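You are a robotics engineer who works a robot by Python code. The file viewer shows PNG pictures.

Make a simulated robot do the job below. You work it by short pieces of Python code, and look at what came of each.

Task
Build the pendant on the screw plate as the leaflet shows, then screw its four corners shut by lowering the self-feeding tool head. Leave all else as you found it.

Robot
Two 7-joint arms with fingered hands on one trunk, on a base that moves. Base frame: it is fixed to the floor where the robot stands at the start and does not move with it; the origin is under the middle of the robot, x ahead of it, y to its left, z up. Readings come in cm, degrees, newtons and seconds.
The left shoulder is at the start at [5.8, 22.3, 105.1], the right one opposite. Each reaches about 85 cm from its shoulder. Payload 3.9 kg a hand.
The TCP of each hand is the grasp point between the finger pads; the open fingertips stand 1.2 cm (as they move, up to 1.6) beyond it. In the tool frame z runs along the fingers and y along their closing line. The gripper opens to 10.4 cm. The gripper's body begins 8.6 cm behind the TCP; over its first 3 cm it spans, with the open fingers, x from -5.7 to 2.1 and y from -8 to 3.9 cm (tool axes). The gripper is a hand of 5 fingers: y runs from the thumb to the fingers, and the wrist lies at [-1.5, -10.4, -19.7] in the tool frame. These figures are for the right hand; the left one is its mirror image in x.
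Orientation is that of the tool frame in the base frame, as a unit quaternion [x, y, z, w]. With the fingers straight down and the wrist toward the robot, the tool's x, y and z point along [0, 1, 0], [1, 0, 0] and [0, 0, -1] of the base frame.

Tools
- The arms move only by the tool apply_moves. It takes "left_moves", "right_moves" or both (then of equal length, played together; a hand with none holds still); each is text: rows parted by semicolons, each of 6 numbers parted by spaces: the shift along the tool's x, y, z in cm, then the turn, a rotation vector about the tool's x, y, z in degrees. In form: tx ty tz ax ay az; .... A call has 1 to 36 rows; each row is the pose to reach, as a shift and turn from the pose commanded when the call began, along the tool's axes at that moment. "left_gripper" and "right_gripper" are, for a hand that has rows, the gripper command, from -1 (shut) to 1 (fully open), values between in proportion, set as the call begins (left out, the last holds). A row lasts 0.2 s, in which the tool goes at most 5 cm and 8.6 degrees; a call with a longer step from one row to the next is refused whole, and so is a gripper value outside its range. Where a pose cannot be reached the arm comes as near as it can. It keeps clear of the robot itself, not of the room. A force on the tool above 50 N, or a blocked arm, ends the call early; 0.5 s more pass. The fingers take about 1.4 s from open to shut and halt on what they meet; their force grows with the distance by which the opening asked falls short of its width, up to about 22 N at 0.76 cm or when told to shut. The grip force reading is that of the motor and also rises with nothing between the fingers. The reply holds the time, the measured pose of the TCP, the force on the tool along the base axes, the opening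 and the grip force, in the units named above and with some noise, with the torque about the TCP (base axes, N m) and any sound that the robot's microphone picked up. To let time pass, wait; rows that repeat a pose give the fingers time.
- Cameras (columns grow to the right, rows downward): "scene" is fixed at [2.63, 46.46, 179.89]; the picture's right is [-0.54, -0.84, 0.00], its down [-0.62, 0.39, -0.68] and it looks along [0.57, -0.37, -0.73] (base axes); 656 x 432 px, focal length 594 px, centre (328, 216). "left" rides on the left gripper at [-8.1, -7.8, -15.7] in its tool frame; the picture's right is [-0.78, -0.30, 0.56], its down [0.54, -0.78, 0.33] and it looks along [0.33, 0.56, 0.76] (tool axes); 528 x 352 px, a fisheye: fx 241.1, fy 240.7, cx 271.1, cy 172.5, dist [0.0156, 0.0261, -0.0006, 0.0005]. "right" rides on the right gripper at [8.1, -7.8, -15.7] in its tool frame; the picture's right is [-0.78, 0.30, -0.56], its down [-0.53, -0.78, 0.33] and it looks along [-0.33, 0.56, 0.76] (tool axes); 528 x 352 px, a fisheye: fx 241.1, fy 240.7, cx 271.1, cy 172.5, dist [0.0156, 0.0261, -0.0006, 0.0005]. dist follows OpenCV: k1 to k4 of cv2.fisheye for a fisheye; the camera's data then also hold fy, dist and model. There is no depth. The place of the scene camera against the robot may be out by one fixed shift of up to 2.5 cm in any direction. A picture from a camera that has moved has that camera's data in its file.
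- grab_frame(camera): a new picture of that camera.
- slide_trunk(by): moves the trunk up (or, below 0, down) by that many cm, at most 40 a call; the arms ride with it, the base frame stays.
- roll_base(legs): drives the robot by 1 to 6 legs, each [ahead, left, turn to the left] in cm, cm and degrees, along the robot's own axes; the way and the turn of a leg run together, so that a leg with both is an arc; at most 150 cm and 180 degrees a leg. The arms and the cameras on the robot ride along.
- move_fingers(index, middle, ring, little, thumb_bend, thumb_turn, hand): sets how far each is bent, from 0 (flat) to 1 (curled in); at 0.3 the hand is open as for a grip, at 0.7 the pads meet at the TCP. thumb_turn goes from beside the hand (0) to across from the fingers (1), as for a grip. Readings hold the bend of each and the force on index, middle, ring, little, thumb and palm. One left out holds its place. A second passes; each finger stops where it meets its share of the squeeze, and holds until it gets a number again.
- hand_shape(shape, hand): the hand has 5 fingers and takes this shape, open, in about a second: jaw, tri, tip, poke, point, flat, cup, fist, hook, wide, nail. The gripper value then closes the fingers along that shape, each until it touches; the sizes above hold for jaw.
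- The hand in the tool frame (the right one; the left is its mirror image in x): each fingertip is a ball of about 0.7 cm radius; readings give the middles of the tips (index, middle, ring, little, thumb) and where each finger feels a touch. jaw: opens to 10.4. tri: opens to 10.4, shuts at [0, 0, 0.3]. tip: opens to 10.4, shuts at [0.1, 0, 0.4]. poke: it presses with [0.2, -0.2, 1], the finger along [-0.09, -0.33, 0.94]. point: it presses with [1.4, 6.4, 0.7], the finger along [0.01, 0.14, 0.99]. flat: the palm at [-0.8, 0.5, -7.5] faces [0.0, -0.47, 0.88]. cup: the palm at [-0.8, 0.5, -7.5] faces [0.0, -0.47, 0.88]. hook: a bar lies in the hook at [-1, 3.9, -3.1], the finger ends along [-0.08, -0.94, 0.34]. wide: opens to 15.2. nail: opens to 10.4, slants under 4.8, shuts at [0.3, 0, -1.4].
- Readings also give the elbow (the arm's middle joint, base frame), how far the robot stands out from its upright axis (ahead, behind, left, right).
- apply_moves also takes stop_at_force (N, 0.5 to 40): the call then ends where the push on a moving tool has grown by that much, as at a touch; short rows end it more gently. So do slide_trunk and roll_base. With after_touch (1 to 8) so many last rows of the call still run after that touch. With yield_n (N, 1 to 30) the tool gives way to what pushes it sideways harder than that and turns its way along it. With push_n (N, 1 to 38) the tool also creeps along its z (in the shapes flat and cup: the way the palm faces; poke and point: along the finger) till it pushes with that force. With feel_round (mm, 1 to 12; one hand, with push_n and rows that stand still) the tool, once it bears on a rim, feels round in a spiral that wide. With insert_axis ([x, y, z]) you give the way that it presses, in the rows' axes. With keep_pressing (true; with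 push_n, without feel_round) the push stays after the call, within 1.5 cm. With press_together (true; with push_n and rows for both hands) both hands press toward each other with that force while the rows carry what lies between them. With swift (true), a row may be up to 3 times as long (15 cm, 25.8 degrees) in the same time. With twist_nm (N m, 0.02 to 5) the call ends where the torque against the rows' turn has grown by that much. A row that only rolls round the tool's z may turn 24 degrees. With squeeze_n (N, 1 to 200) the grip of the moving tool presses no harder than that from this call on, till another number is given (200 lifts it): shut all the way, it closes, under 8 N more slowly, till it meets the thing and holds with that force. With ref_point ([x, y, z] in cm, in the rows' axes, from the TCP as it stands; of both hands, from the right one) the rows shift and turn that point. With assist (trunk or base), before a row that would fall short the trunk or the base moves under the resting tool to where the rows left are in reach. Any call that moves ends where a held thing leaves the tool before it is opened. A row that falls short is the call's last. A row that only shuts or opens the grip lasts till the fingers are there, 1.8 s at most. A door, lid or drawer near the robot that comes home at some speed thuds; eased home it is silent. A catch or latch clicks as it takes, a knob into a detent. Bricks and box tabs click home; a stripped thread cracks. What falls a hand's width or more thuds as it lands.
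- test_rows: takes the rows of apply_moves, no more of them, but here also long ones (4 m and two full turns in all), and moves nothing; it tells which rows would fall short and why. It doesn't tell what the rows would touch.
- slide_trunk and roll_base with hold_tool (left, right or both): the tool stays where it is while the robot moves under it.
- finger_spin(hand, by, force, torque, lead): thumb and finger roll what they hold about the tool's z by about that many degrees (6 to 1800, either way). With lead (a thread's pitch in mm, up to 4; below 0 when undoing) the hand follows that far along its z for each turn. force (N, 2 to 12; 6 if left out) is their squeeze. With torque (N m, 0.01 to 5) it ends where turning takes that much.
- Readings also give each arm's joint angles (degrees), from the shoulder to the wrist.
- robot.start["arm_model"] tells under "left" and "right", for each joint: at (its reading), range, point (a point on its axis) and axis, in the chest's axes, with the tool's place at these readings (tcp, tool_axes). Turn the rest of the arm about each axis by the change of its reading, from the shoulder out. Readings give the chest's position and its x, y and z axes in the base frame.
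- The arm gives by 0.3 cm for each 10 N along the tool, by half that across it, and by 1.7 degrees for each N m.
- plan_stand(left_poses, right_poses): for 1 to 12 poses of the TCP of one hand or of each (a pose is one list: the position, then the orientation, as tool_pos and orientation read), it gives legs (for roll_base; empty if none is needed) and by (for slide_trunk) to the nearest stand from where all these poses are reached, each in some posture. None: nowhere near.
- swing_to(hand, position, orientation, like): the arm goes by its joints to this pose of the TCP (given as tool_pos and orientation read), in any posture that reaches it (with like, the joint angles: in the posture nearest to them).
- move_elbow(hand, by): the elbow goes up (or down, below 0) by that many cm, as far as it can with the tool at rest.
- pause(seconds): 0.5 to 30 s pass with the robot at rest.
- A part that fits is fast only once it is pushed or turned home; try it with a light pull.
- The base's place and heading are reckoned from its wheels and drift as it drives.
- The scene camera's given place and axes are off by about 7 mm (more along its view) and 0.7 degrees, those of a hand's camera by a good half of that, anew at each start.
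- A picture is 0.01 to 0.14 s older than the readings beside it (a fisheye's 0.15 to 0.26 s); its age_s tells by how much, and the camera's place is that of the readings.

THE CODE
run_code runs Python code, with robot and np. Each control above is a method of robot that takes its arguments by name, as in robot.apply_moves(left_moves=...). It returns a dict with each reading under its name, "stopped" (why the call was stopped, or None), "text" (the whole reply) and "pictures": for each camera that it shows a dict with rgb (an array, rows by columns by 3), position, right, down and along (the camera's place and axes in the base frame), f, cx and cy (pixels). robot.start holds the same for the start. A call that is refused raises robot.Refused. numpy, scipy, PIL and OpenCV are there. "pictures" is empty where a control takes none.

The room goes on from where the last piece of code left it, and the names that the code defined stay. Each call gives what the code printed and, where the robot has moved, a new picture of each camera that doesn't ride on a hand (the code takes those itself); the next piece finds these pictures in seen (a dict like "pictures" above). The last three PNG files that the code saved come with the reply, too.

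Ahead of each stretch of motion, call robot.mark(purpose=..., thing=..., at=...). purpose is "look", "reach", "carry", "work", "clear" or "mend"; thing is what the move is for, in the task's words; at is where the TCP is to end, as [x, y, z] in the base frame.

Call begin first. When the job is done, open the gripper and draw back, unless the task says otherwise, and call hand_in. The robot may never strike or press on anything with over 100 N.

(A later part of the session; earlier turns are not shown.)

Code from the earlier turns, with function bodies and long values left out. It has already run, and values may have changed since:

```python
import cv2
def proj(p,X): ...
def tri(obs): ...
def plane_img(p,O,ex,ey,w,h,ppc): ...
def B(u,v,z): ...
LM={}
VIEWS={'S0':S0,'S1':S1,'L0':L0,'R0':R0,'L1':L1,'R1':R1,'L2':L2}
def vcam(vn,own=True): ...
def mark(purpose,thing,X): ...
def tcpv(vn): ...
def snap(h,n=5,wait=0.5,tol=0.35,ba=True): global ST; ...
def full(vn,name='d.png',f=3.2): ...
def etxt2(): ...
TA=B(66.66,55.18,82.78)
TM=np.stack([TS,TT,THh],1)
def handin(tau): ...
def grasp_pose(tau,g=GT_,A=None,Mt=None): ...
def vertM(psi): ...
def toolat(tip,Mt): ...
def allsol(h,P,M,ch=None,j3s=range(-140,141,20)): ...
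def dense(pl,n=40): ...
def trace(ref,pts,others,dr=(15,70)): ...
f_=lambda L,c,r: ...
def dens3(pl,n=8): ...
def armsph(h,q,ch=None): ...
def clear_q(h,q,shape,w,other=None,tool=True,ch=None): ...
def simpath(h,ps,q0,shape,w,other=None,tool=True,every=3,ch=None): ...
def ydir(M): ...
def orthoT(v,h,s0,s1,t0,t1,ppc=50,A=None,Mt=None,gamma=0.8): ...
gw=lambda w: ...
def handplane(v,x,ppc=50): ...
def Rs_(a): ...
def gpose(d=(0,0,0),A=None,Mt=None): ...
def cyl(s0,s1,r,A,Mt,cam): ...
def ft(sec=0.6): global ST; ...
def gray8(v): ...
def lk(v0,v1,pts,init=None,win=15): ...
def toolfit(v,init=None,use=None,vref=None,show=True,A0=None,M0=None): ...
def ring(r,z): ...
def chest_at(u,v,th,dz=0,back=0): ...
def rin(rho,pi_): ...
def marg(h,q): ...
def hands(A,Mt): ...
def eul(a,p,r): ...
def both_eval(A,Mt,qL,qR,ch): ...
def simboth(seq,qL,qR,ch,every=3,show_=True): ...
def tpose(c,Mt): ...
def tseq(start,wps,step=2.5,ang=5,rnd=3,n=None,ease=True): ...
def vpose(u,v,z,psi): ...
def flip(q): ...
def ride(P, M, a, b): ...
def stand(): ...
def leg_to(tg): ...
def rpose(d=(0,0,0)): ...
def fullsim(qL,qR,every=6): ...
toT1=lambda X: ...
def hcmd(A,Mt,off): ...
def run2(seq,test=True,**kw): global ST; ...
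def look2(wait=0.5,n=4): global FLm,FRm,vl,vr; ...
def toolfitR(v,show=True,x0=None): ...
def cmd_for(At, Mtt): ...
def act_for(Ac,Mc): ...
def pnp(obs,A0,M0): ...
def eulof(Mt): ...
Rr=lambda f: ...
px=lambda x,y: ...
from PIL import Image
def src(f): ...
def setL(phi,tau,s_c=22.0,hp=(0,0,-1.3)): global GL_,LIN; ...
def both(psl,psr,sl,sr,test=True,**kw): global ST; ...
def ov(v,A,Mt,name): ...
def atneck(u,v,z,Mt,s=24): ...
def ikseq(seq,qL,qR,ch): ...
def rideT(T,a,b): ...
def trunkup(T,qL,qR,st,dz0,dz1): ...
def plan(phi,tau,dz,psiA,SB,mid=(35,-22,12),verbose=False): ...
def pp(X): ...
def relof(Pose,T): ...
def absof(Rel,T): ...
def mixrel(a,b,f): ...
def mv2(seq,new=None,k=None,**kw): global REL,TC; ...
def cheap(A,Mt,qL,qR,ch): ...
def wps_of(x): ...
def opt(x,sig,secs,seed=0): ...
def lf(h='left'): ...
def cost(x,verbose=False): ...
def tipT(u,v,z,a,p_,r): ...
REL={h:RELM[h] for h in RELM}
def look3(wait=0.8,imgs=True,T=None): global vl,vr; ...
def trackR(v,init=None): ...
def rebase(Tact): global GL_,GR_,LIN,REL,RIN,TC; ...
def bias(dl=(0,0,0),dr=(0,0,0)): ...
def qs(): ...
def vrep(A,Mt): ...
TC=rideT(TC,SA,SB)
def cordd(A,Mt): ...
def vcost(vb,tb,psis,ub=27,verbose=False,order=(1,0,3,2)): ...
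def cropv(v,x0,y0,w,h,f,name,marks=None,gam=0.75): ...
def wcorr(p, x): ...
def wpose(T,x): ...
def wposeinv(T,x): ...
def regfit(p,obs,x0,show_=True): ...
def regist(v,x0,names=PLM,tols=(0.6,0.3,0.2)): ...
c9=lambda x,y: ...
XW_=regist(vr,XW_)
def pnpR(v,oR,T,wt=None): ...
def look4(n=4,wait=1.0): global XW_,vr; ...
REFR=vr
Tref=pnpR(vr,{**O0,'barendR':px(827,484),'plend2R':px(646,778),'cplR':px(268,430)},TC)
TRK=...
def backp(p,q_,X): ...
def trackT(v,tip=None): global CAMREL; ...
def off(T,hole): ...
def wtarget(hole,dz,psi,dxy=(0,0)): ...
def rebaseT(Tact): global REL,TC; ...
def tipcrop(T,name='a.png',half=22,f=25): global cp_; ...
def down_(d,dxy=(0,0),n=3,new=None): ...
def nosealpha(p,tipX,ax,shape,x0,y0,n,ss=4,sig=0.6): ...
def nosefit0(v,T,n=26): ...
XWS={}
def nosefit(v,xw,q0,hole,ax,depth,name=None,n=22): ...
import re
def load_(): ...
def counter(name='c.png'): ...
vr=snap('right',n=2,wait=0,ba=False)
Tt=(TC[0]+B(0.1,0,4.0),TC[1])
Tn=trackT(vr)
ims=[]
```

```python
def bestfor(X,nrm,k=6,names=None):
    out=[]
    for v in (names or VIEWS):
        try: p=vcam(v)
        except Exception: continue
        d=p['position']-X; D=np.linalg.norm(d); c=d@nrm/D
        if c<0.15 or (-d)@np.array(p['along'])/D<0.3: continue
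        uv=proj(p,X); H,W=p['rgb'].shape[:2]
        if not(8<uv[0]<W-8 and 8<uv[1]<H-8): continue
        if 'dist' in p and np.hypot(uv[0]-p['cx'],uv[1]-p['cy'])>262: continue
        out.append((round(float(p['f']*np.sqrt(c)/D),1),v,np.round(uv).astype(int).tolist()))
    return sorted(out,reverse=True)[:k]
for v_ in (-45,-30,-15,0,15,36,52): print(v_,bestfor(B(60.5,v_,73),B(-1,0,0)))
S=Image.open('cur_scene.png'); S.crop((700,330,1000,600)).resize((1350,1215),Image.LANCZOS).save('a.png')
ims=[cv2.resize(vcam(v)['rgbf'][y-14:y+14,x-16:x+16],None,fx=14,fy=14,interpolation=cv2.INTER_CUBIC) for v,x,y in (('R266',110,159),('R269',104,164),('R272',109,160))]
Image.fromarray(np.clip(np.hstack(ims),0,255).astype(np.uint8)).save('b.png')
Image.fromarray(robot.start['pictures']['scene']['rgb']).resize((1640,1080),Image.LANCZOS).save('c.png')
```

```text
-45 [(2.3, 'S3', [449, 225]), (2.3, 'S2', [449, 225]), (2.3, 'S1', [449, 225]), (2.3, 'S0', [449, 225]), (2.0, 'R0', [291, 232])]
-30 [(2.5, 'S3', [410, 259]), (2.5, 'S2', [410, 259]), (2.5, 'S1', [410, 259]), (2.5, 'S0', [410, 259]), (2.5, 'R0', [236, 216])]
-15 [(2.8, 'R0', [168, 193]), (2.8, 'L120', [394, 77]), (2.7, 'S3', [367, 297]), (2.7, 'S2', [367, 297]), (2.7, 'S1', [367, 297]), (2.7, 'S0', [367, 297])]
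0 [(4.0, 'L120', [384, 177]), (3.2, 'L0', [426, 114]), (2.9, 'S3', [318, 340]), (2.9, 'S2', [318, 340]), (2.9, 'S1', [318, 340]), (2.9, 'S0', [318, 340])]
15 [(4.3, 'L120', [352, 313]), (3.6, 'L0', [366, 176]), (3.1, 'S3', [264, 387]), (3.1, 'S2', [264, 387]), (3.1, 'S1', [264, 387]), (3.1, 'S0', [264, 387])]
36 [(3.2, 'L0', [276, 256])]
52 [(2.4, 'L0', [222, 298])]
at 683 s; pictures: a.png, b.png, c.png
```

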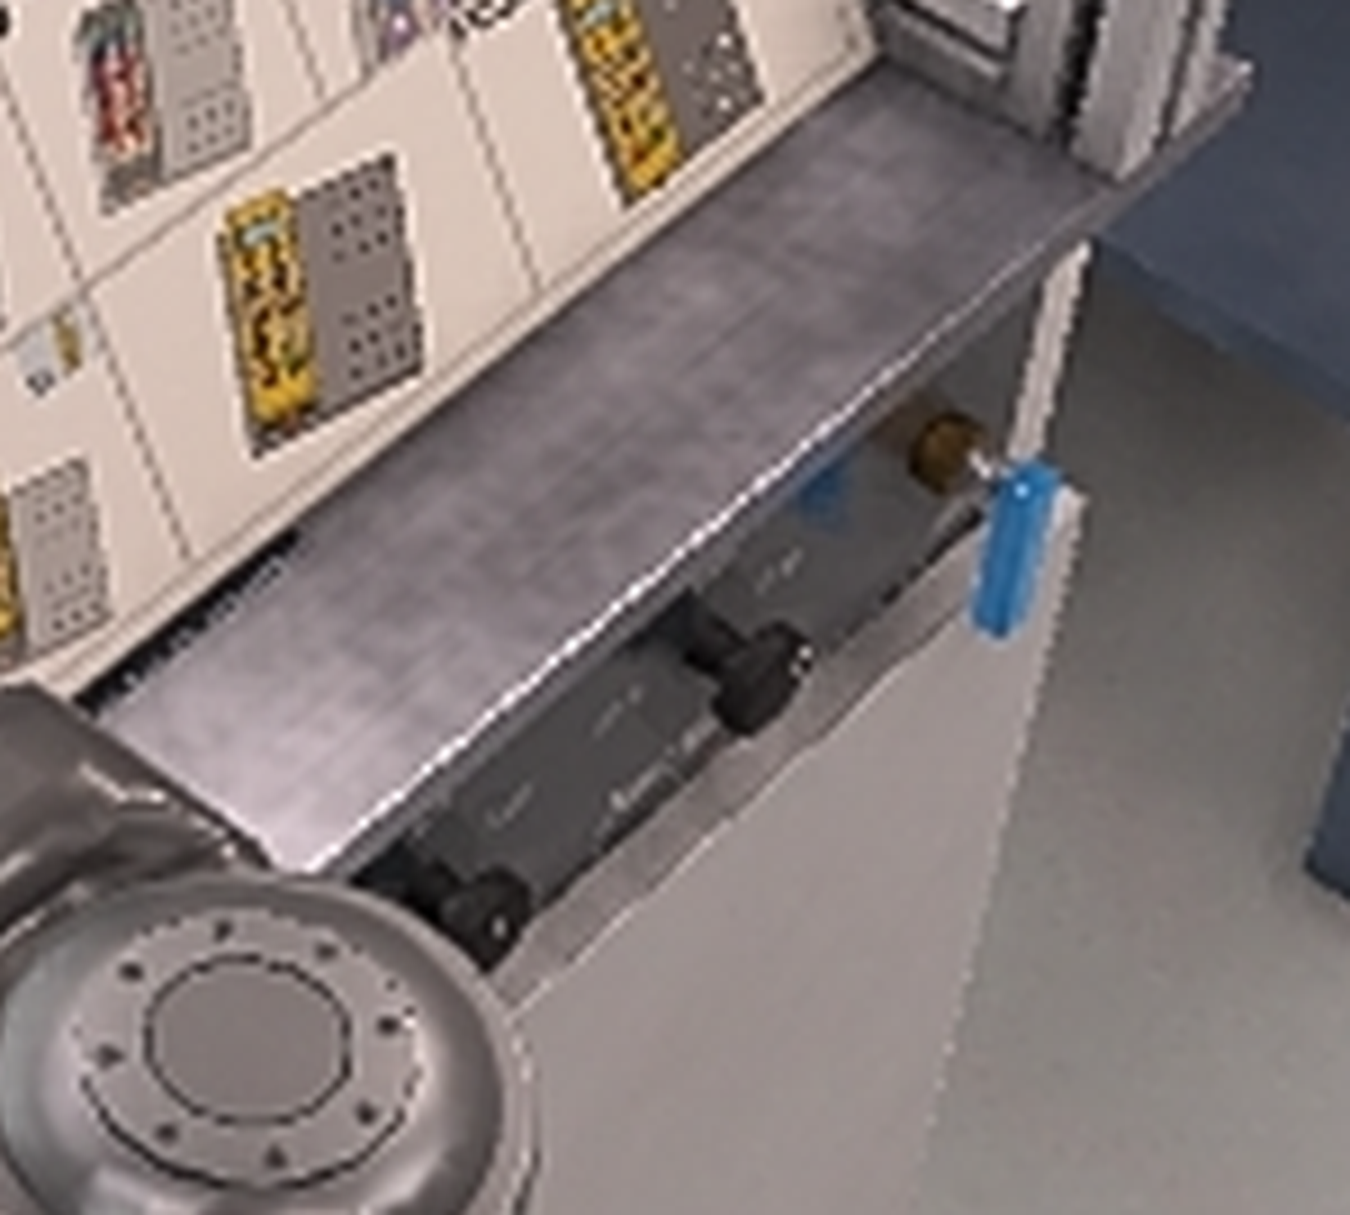

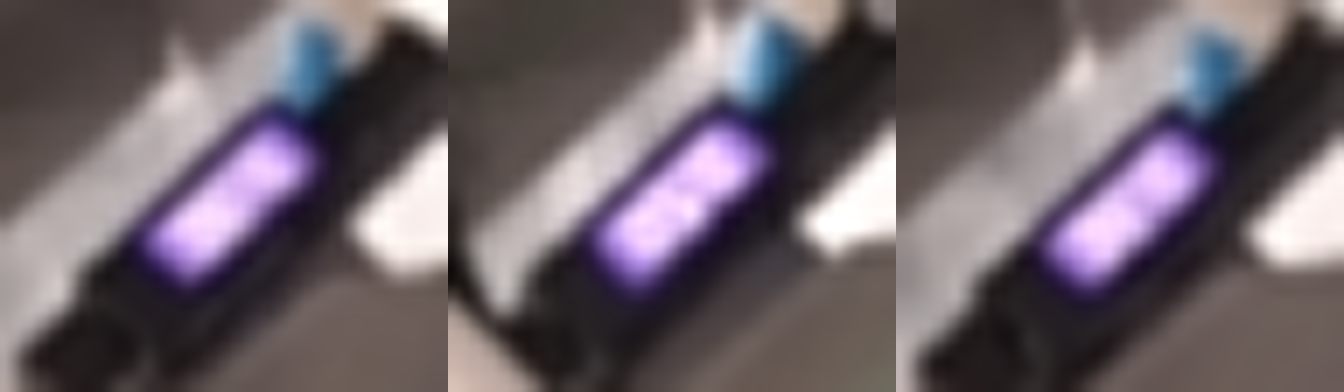

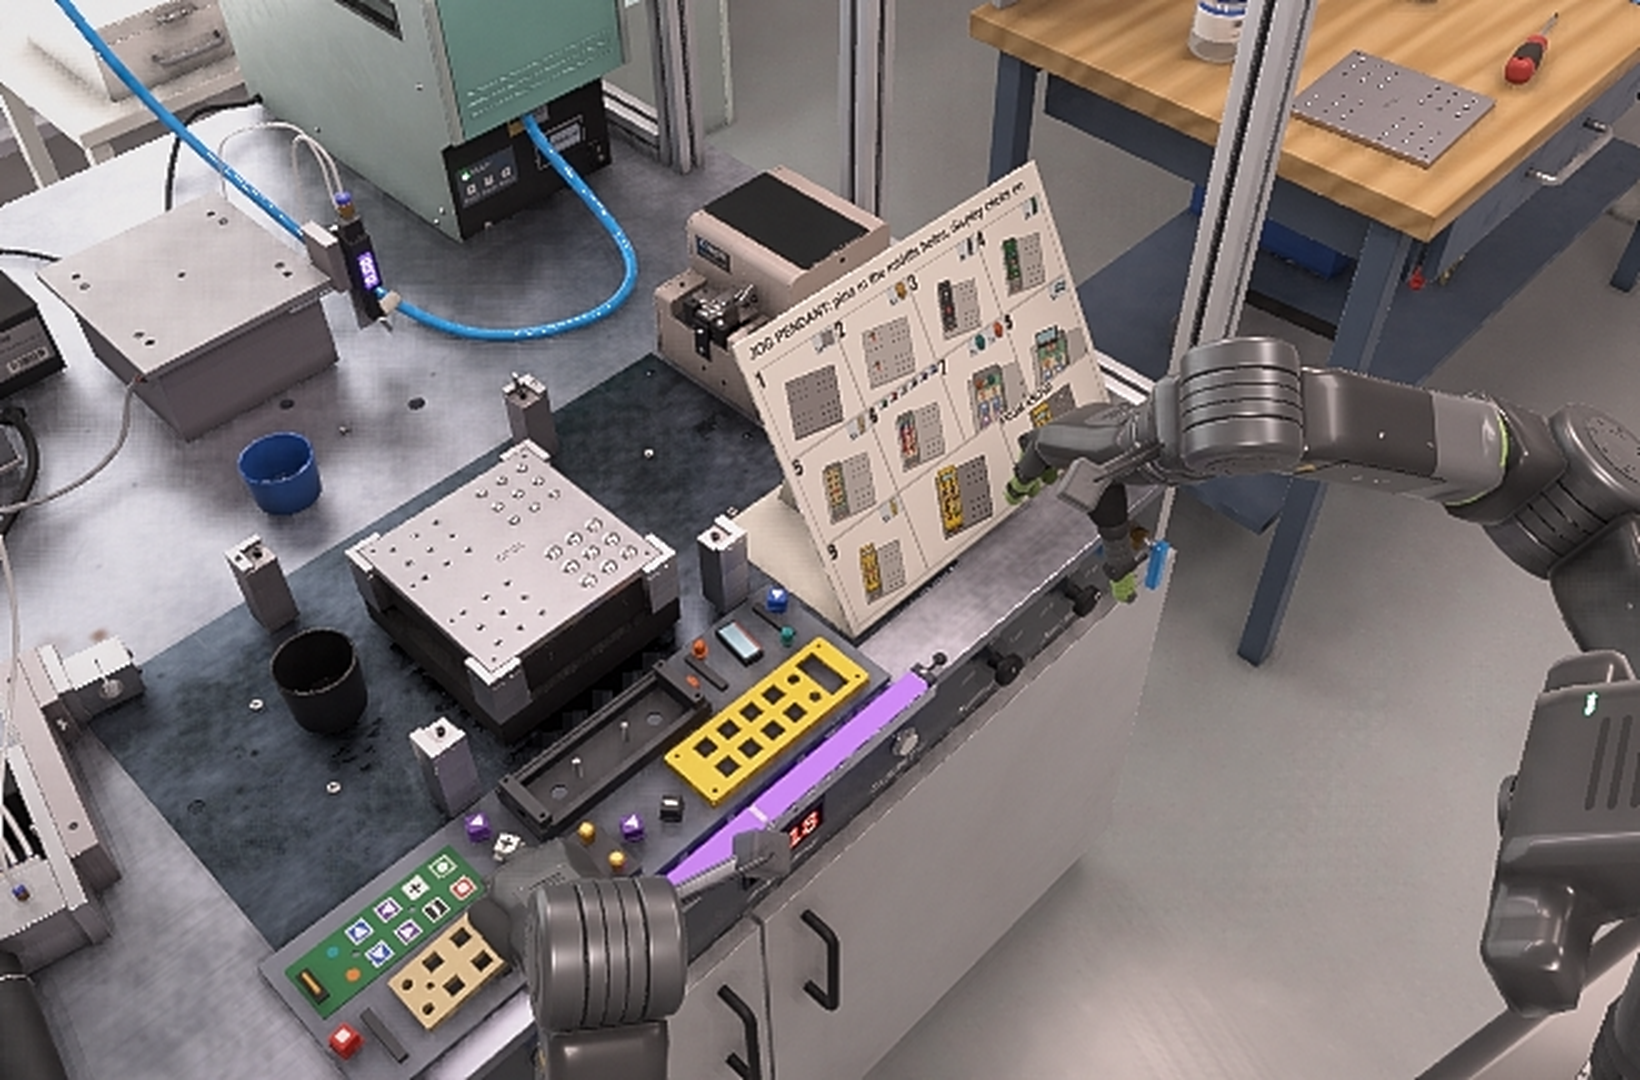

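```python
full('L0','a.png'); full('R0','b.png')
ims=[]
for v in ('L0','R0','L120','S0'):
    a=plane_img(vcam(v),B(61.8,62,81),B(0,-1,0),np.array([0,0,-1.]),120,16,15); ims.append((np.clip(a/255,0,1)**0.55*255).astype(np.uint8))
Image.fromarray(np.vstack(ims)).save('c.png')
```

```text
at 683 s; pictures: a.png, b.png, c.png
```

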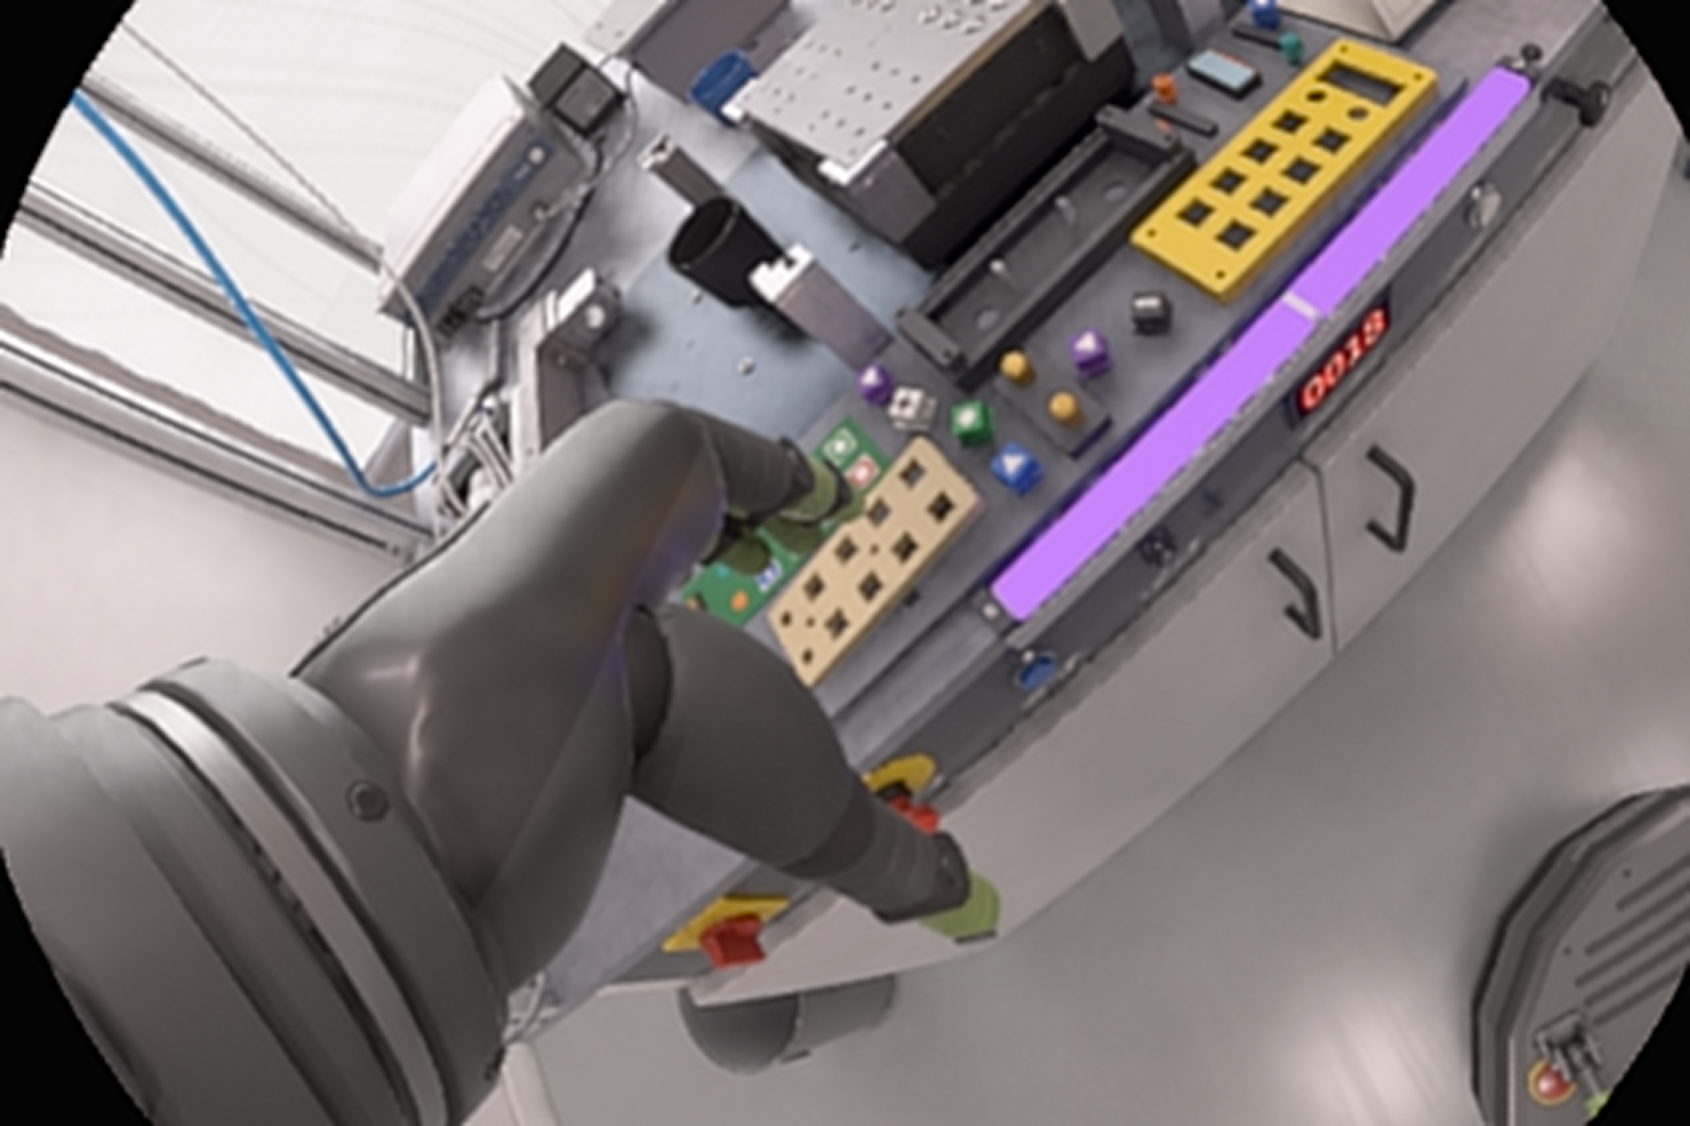

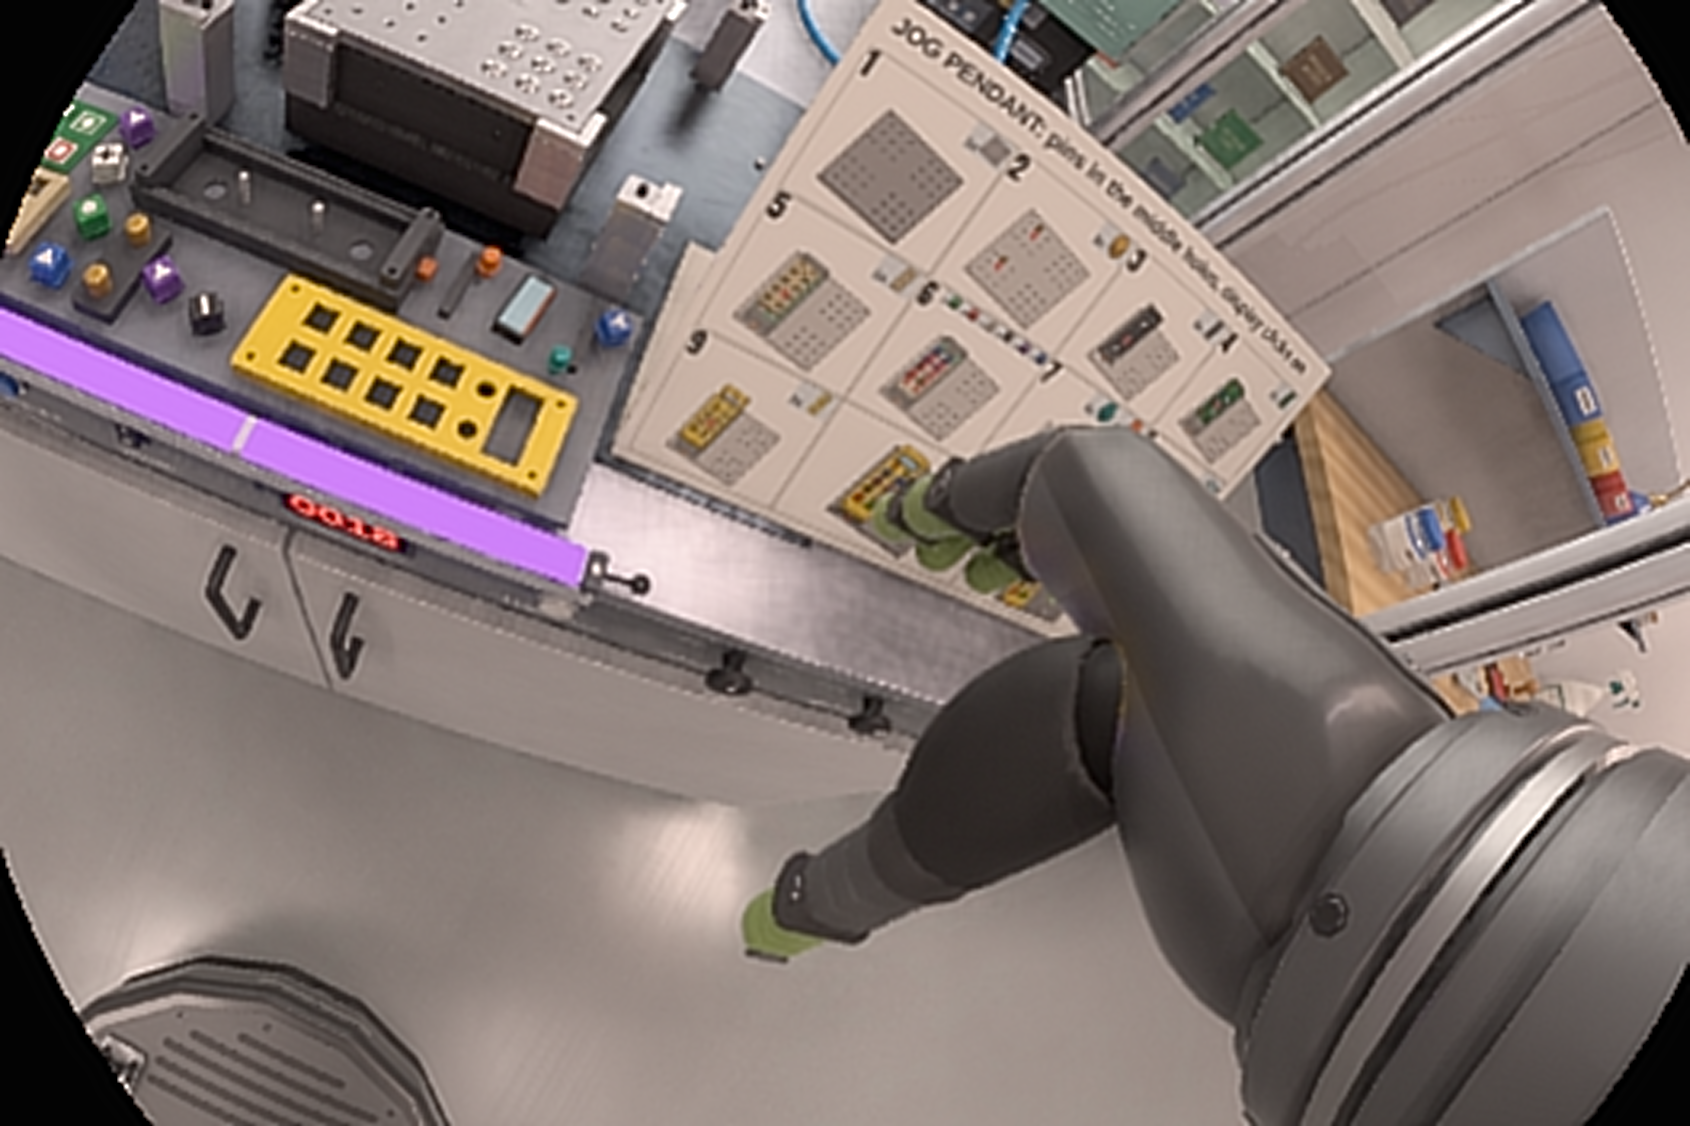

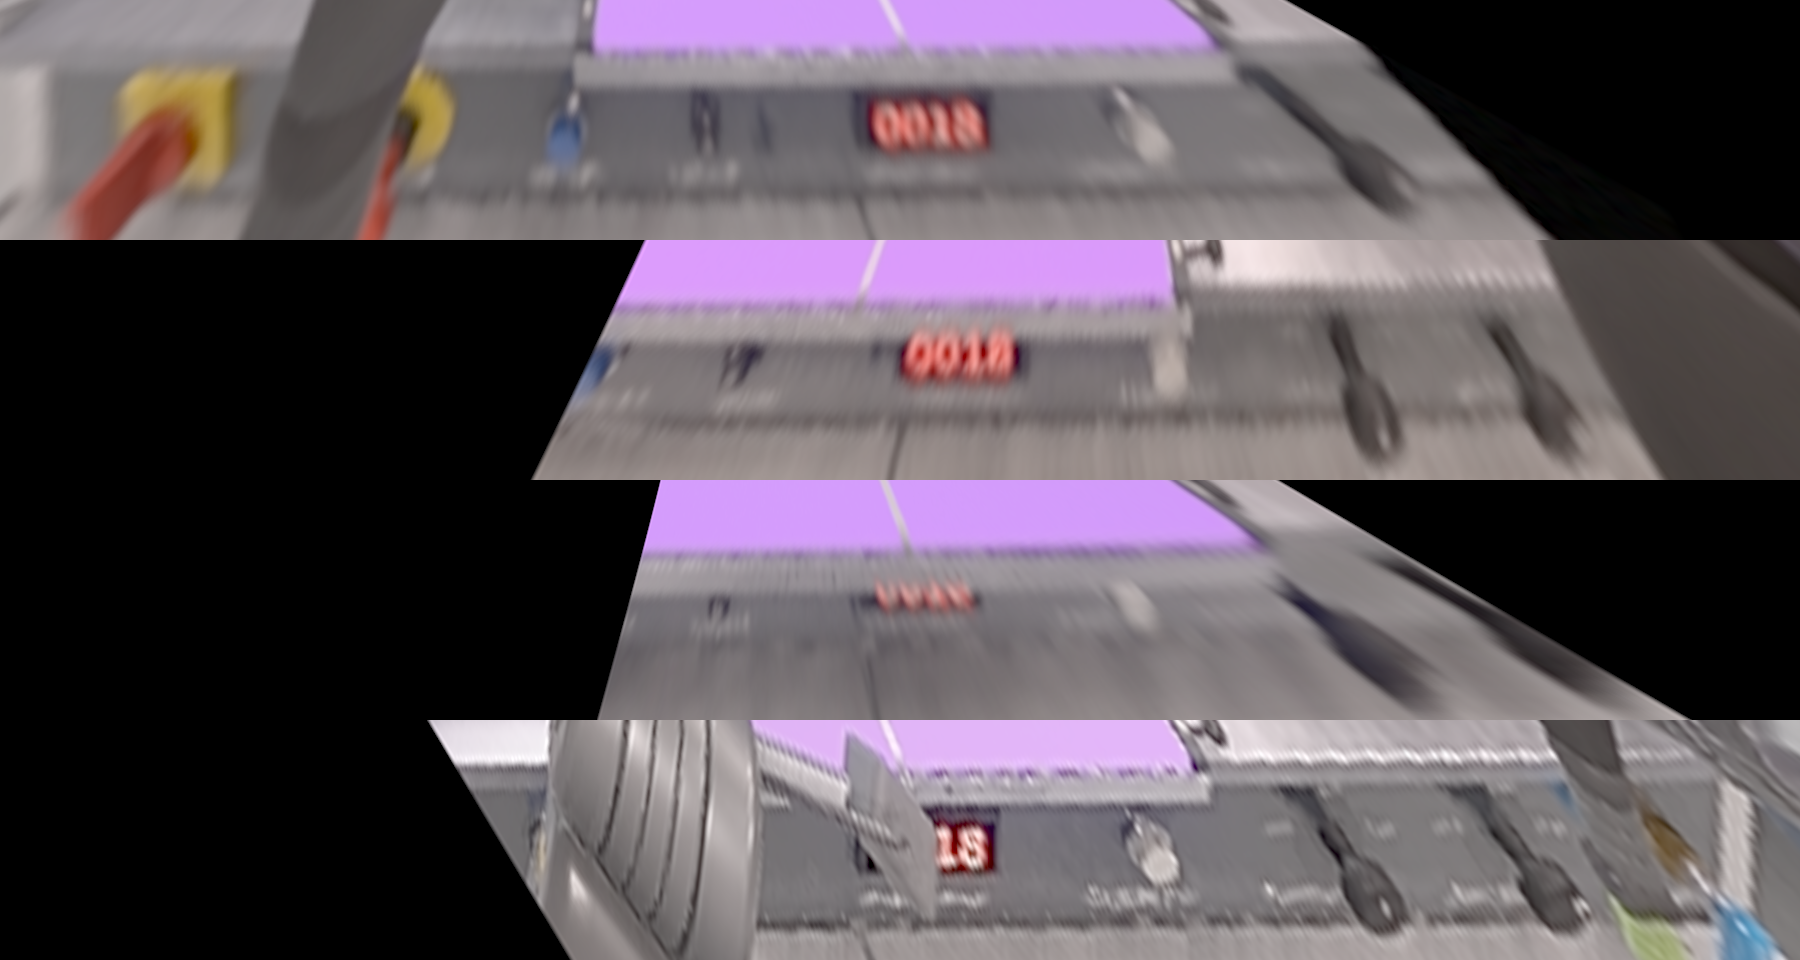

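```python
X=TA+TM@np.array([11,0,1.9]); print(bestfor(X,np.array([0,0,1.]),10,[v for v in VIEWS if v[0]=='L' and int(re.sub(r'\D','',v) or 0)<=226]))
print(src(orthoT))
bv_=bestfor(X,np.array([0,0,1.]),5,[v for v in VIEWS if v[0]=='L' and int(re.sub(r'\D','',v) or 0)<=226])
ims=[]
for _,v,_2 in bv_:
    a=plane_img(vcam(v),TA+TM@np.array([-2,3,1.9]),TM[:,0],-TM[:,1],28,6,55); ims.append((np.clip(a/np.percentile(a,97),0,1)**0.55*255).astype(np.uint8))
Image.fromarray(np.vstack(ims)).save('a.png')
Xs=tri([vcam('S0'),vcam('R246')],[(147.5,108),px(1578,480)]) if False else None
ims=[]
for v,(x,y),hw in (('S0',(147,108),14),('S1',(147,108),14),('R246',px(1578,480),16),('R248',px(1530,345),14),('R254',px(1538,352),14)):
    x,y=int(x),int(y); a=vcam(v).get('rgbf',vcam(v)['rgb']).astype(np.float32)[y-hw:y+hw,x-hw:x+hw]; ims.append(cv2.resize(a[...,1],(360,360),interpolation=cv2.INTER_LANCZOS4))
Image.fromarray(np.clip(np.hstack(ims),0,255).astype(np.uint8)).save('b.png')
```

```text
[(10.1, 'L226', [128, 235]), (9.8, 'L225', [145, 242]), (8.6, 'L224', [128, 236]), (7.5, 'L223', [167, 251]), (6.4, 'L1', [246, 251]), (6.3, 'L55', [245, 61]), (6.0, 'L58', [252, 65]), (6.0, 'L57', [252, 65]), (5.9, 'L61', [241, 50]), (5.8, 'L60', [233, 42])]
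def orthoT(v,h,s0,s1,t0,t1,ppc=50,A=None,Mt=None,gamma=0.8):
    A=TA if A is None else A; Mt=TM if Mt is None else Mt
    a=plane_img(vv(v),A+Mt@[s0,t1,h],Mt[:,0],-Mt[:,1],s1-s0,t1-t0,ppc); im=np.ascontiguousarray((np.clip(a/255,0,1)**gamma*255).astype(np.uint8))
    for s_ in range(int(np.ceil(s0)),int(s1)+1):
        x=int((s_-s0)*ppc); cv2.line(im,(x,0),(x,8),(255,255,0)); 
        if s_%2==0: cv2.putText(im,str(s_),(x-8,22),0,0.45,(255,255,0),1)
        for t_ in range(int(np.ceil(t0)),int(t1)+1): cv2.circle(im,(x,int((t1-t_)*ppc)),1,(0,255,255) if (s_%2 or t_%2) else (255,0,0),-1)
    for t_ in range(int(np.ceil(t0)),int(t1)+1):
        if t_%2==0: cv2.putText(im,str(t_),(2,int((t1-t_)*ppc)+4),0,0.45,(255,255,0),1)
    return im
at 683 s; pictures: a.png, b.png
```

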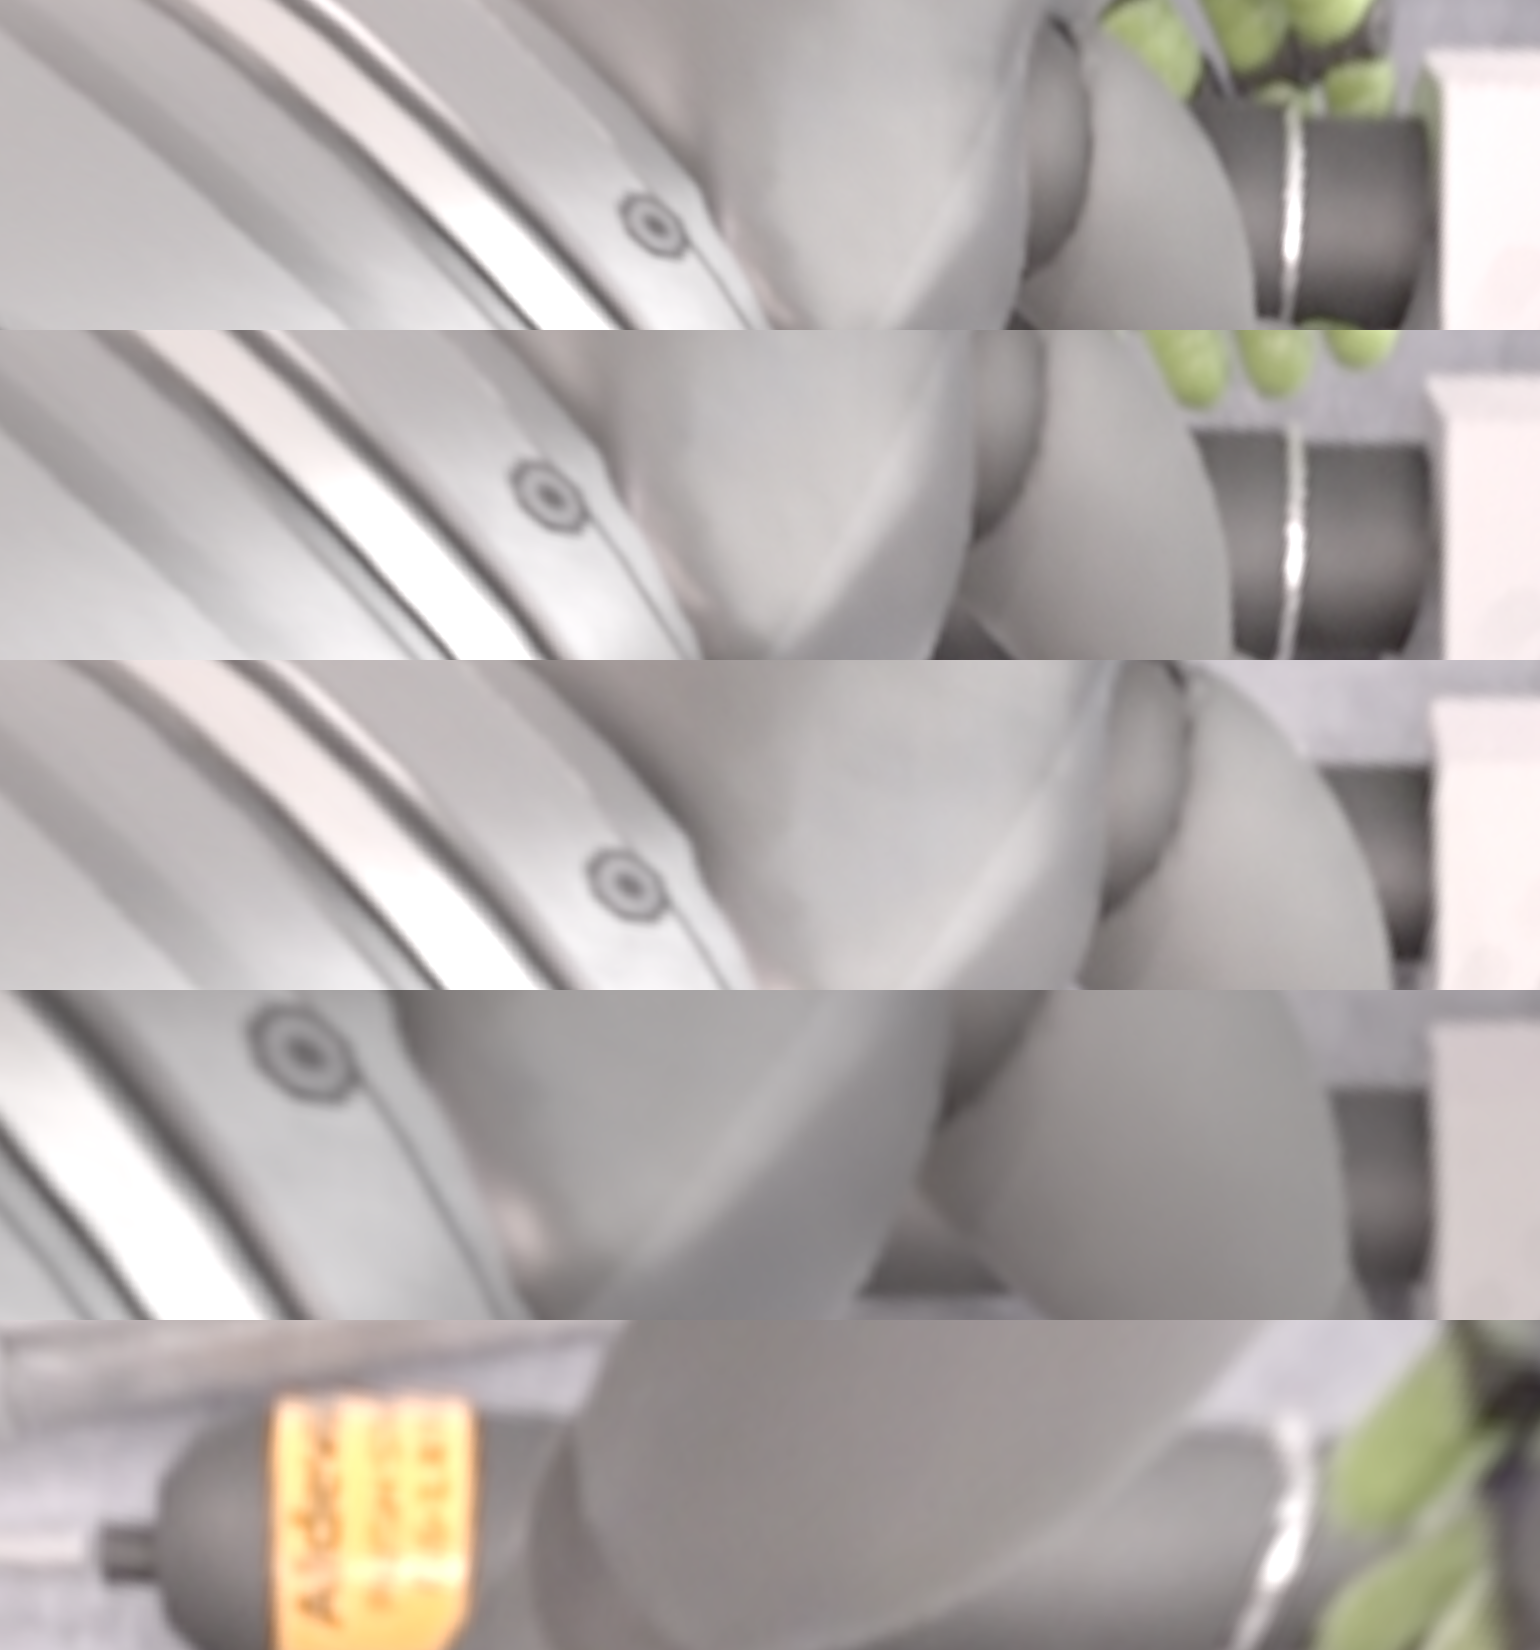

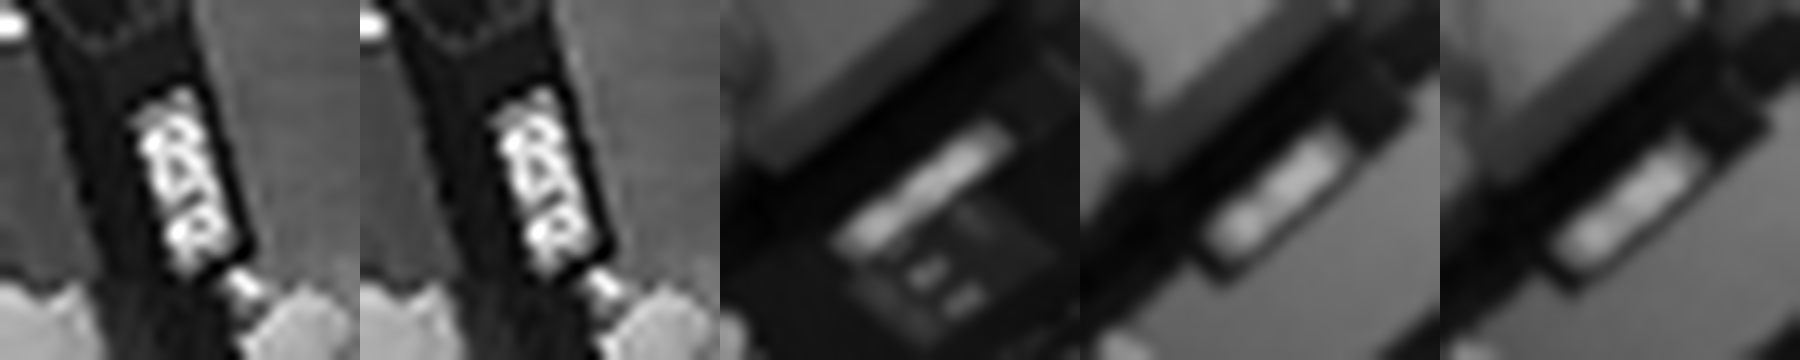

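```python
ims=[]
for v in ('L55','L58','L61','L157','L70'):
    a=plane_img(vcam(v),TA+TM@np.array([-2,3,1.9]),TM[:,0],-TM[:,1],28,6.4,55); ims.append((np.clip(a/np.percentile(a,97),0,1)**0.55*255).astype(np.uint8))
Image.fromarray(np.vstack(ims)).save('a.png')
fr=[]
for i in range(12):
    sp_=robot.grab_frame(camera='scene'); sp_=sp_['pictures']['scene'] if 'pictures' in sp_ else sp_; fr.append(sp_['rgb'].astype(np.float32))
SAV=np.mean(fr,0); print(sp_.get('age_s'))
p=dict(vcam('S0')); p['rgb']=SAV; p['rgbf']=SAV
a=plane_img(p,B(61.8,20,79),B(0,-1,0),np.array([0,0,-1.]),45,11,36); Image.fromarray((np.clip(a/160,0,1)**0.8*255).astype(np.uint8)).save('b.png')
a=plane_img(vcam('S1'),B(61.8,-5,79),B(0,-1,0),np.array([0,0,-1.]),50,11,34); b=plane_img(vcam('S3'),B(61.8,-5,79),B(0,-1,0),np.array([0,0,-1.]),50,11,34)
Image.fromarray((np.clip(np.vstack([a,b])/160,0,1)**0.8*255).astype(np.uint8)).save('c.png')
```

```text
0.016
at 683 s; pictures: a.png, b.png, c.png
```

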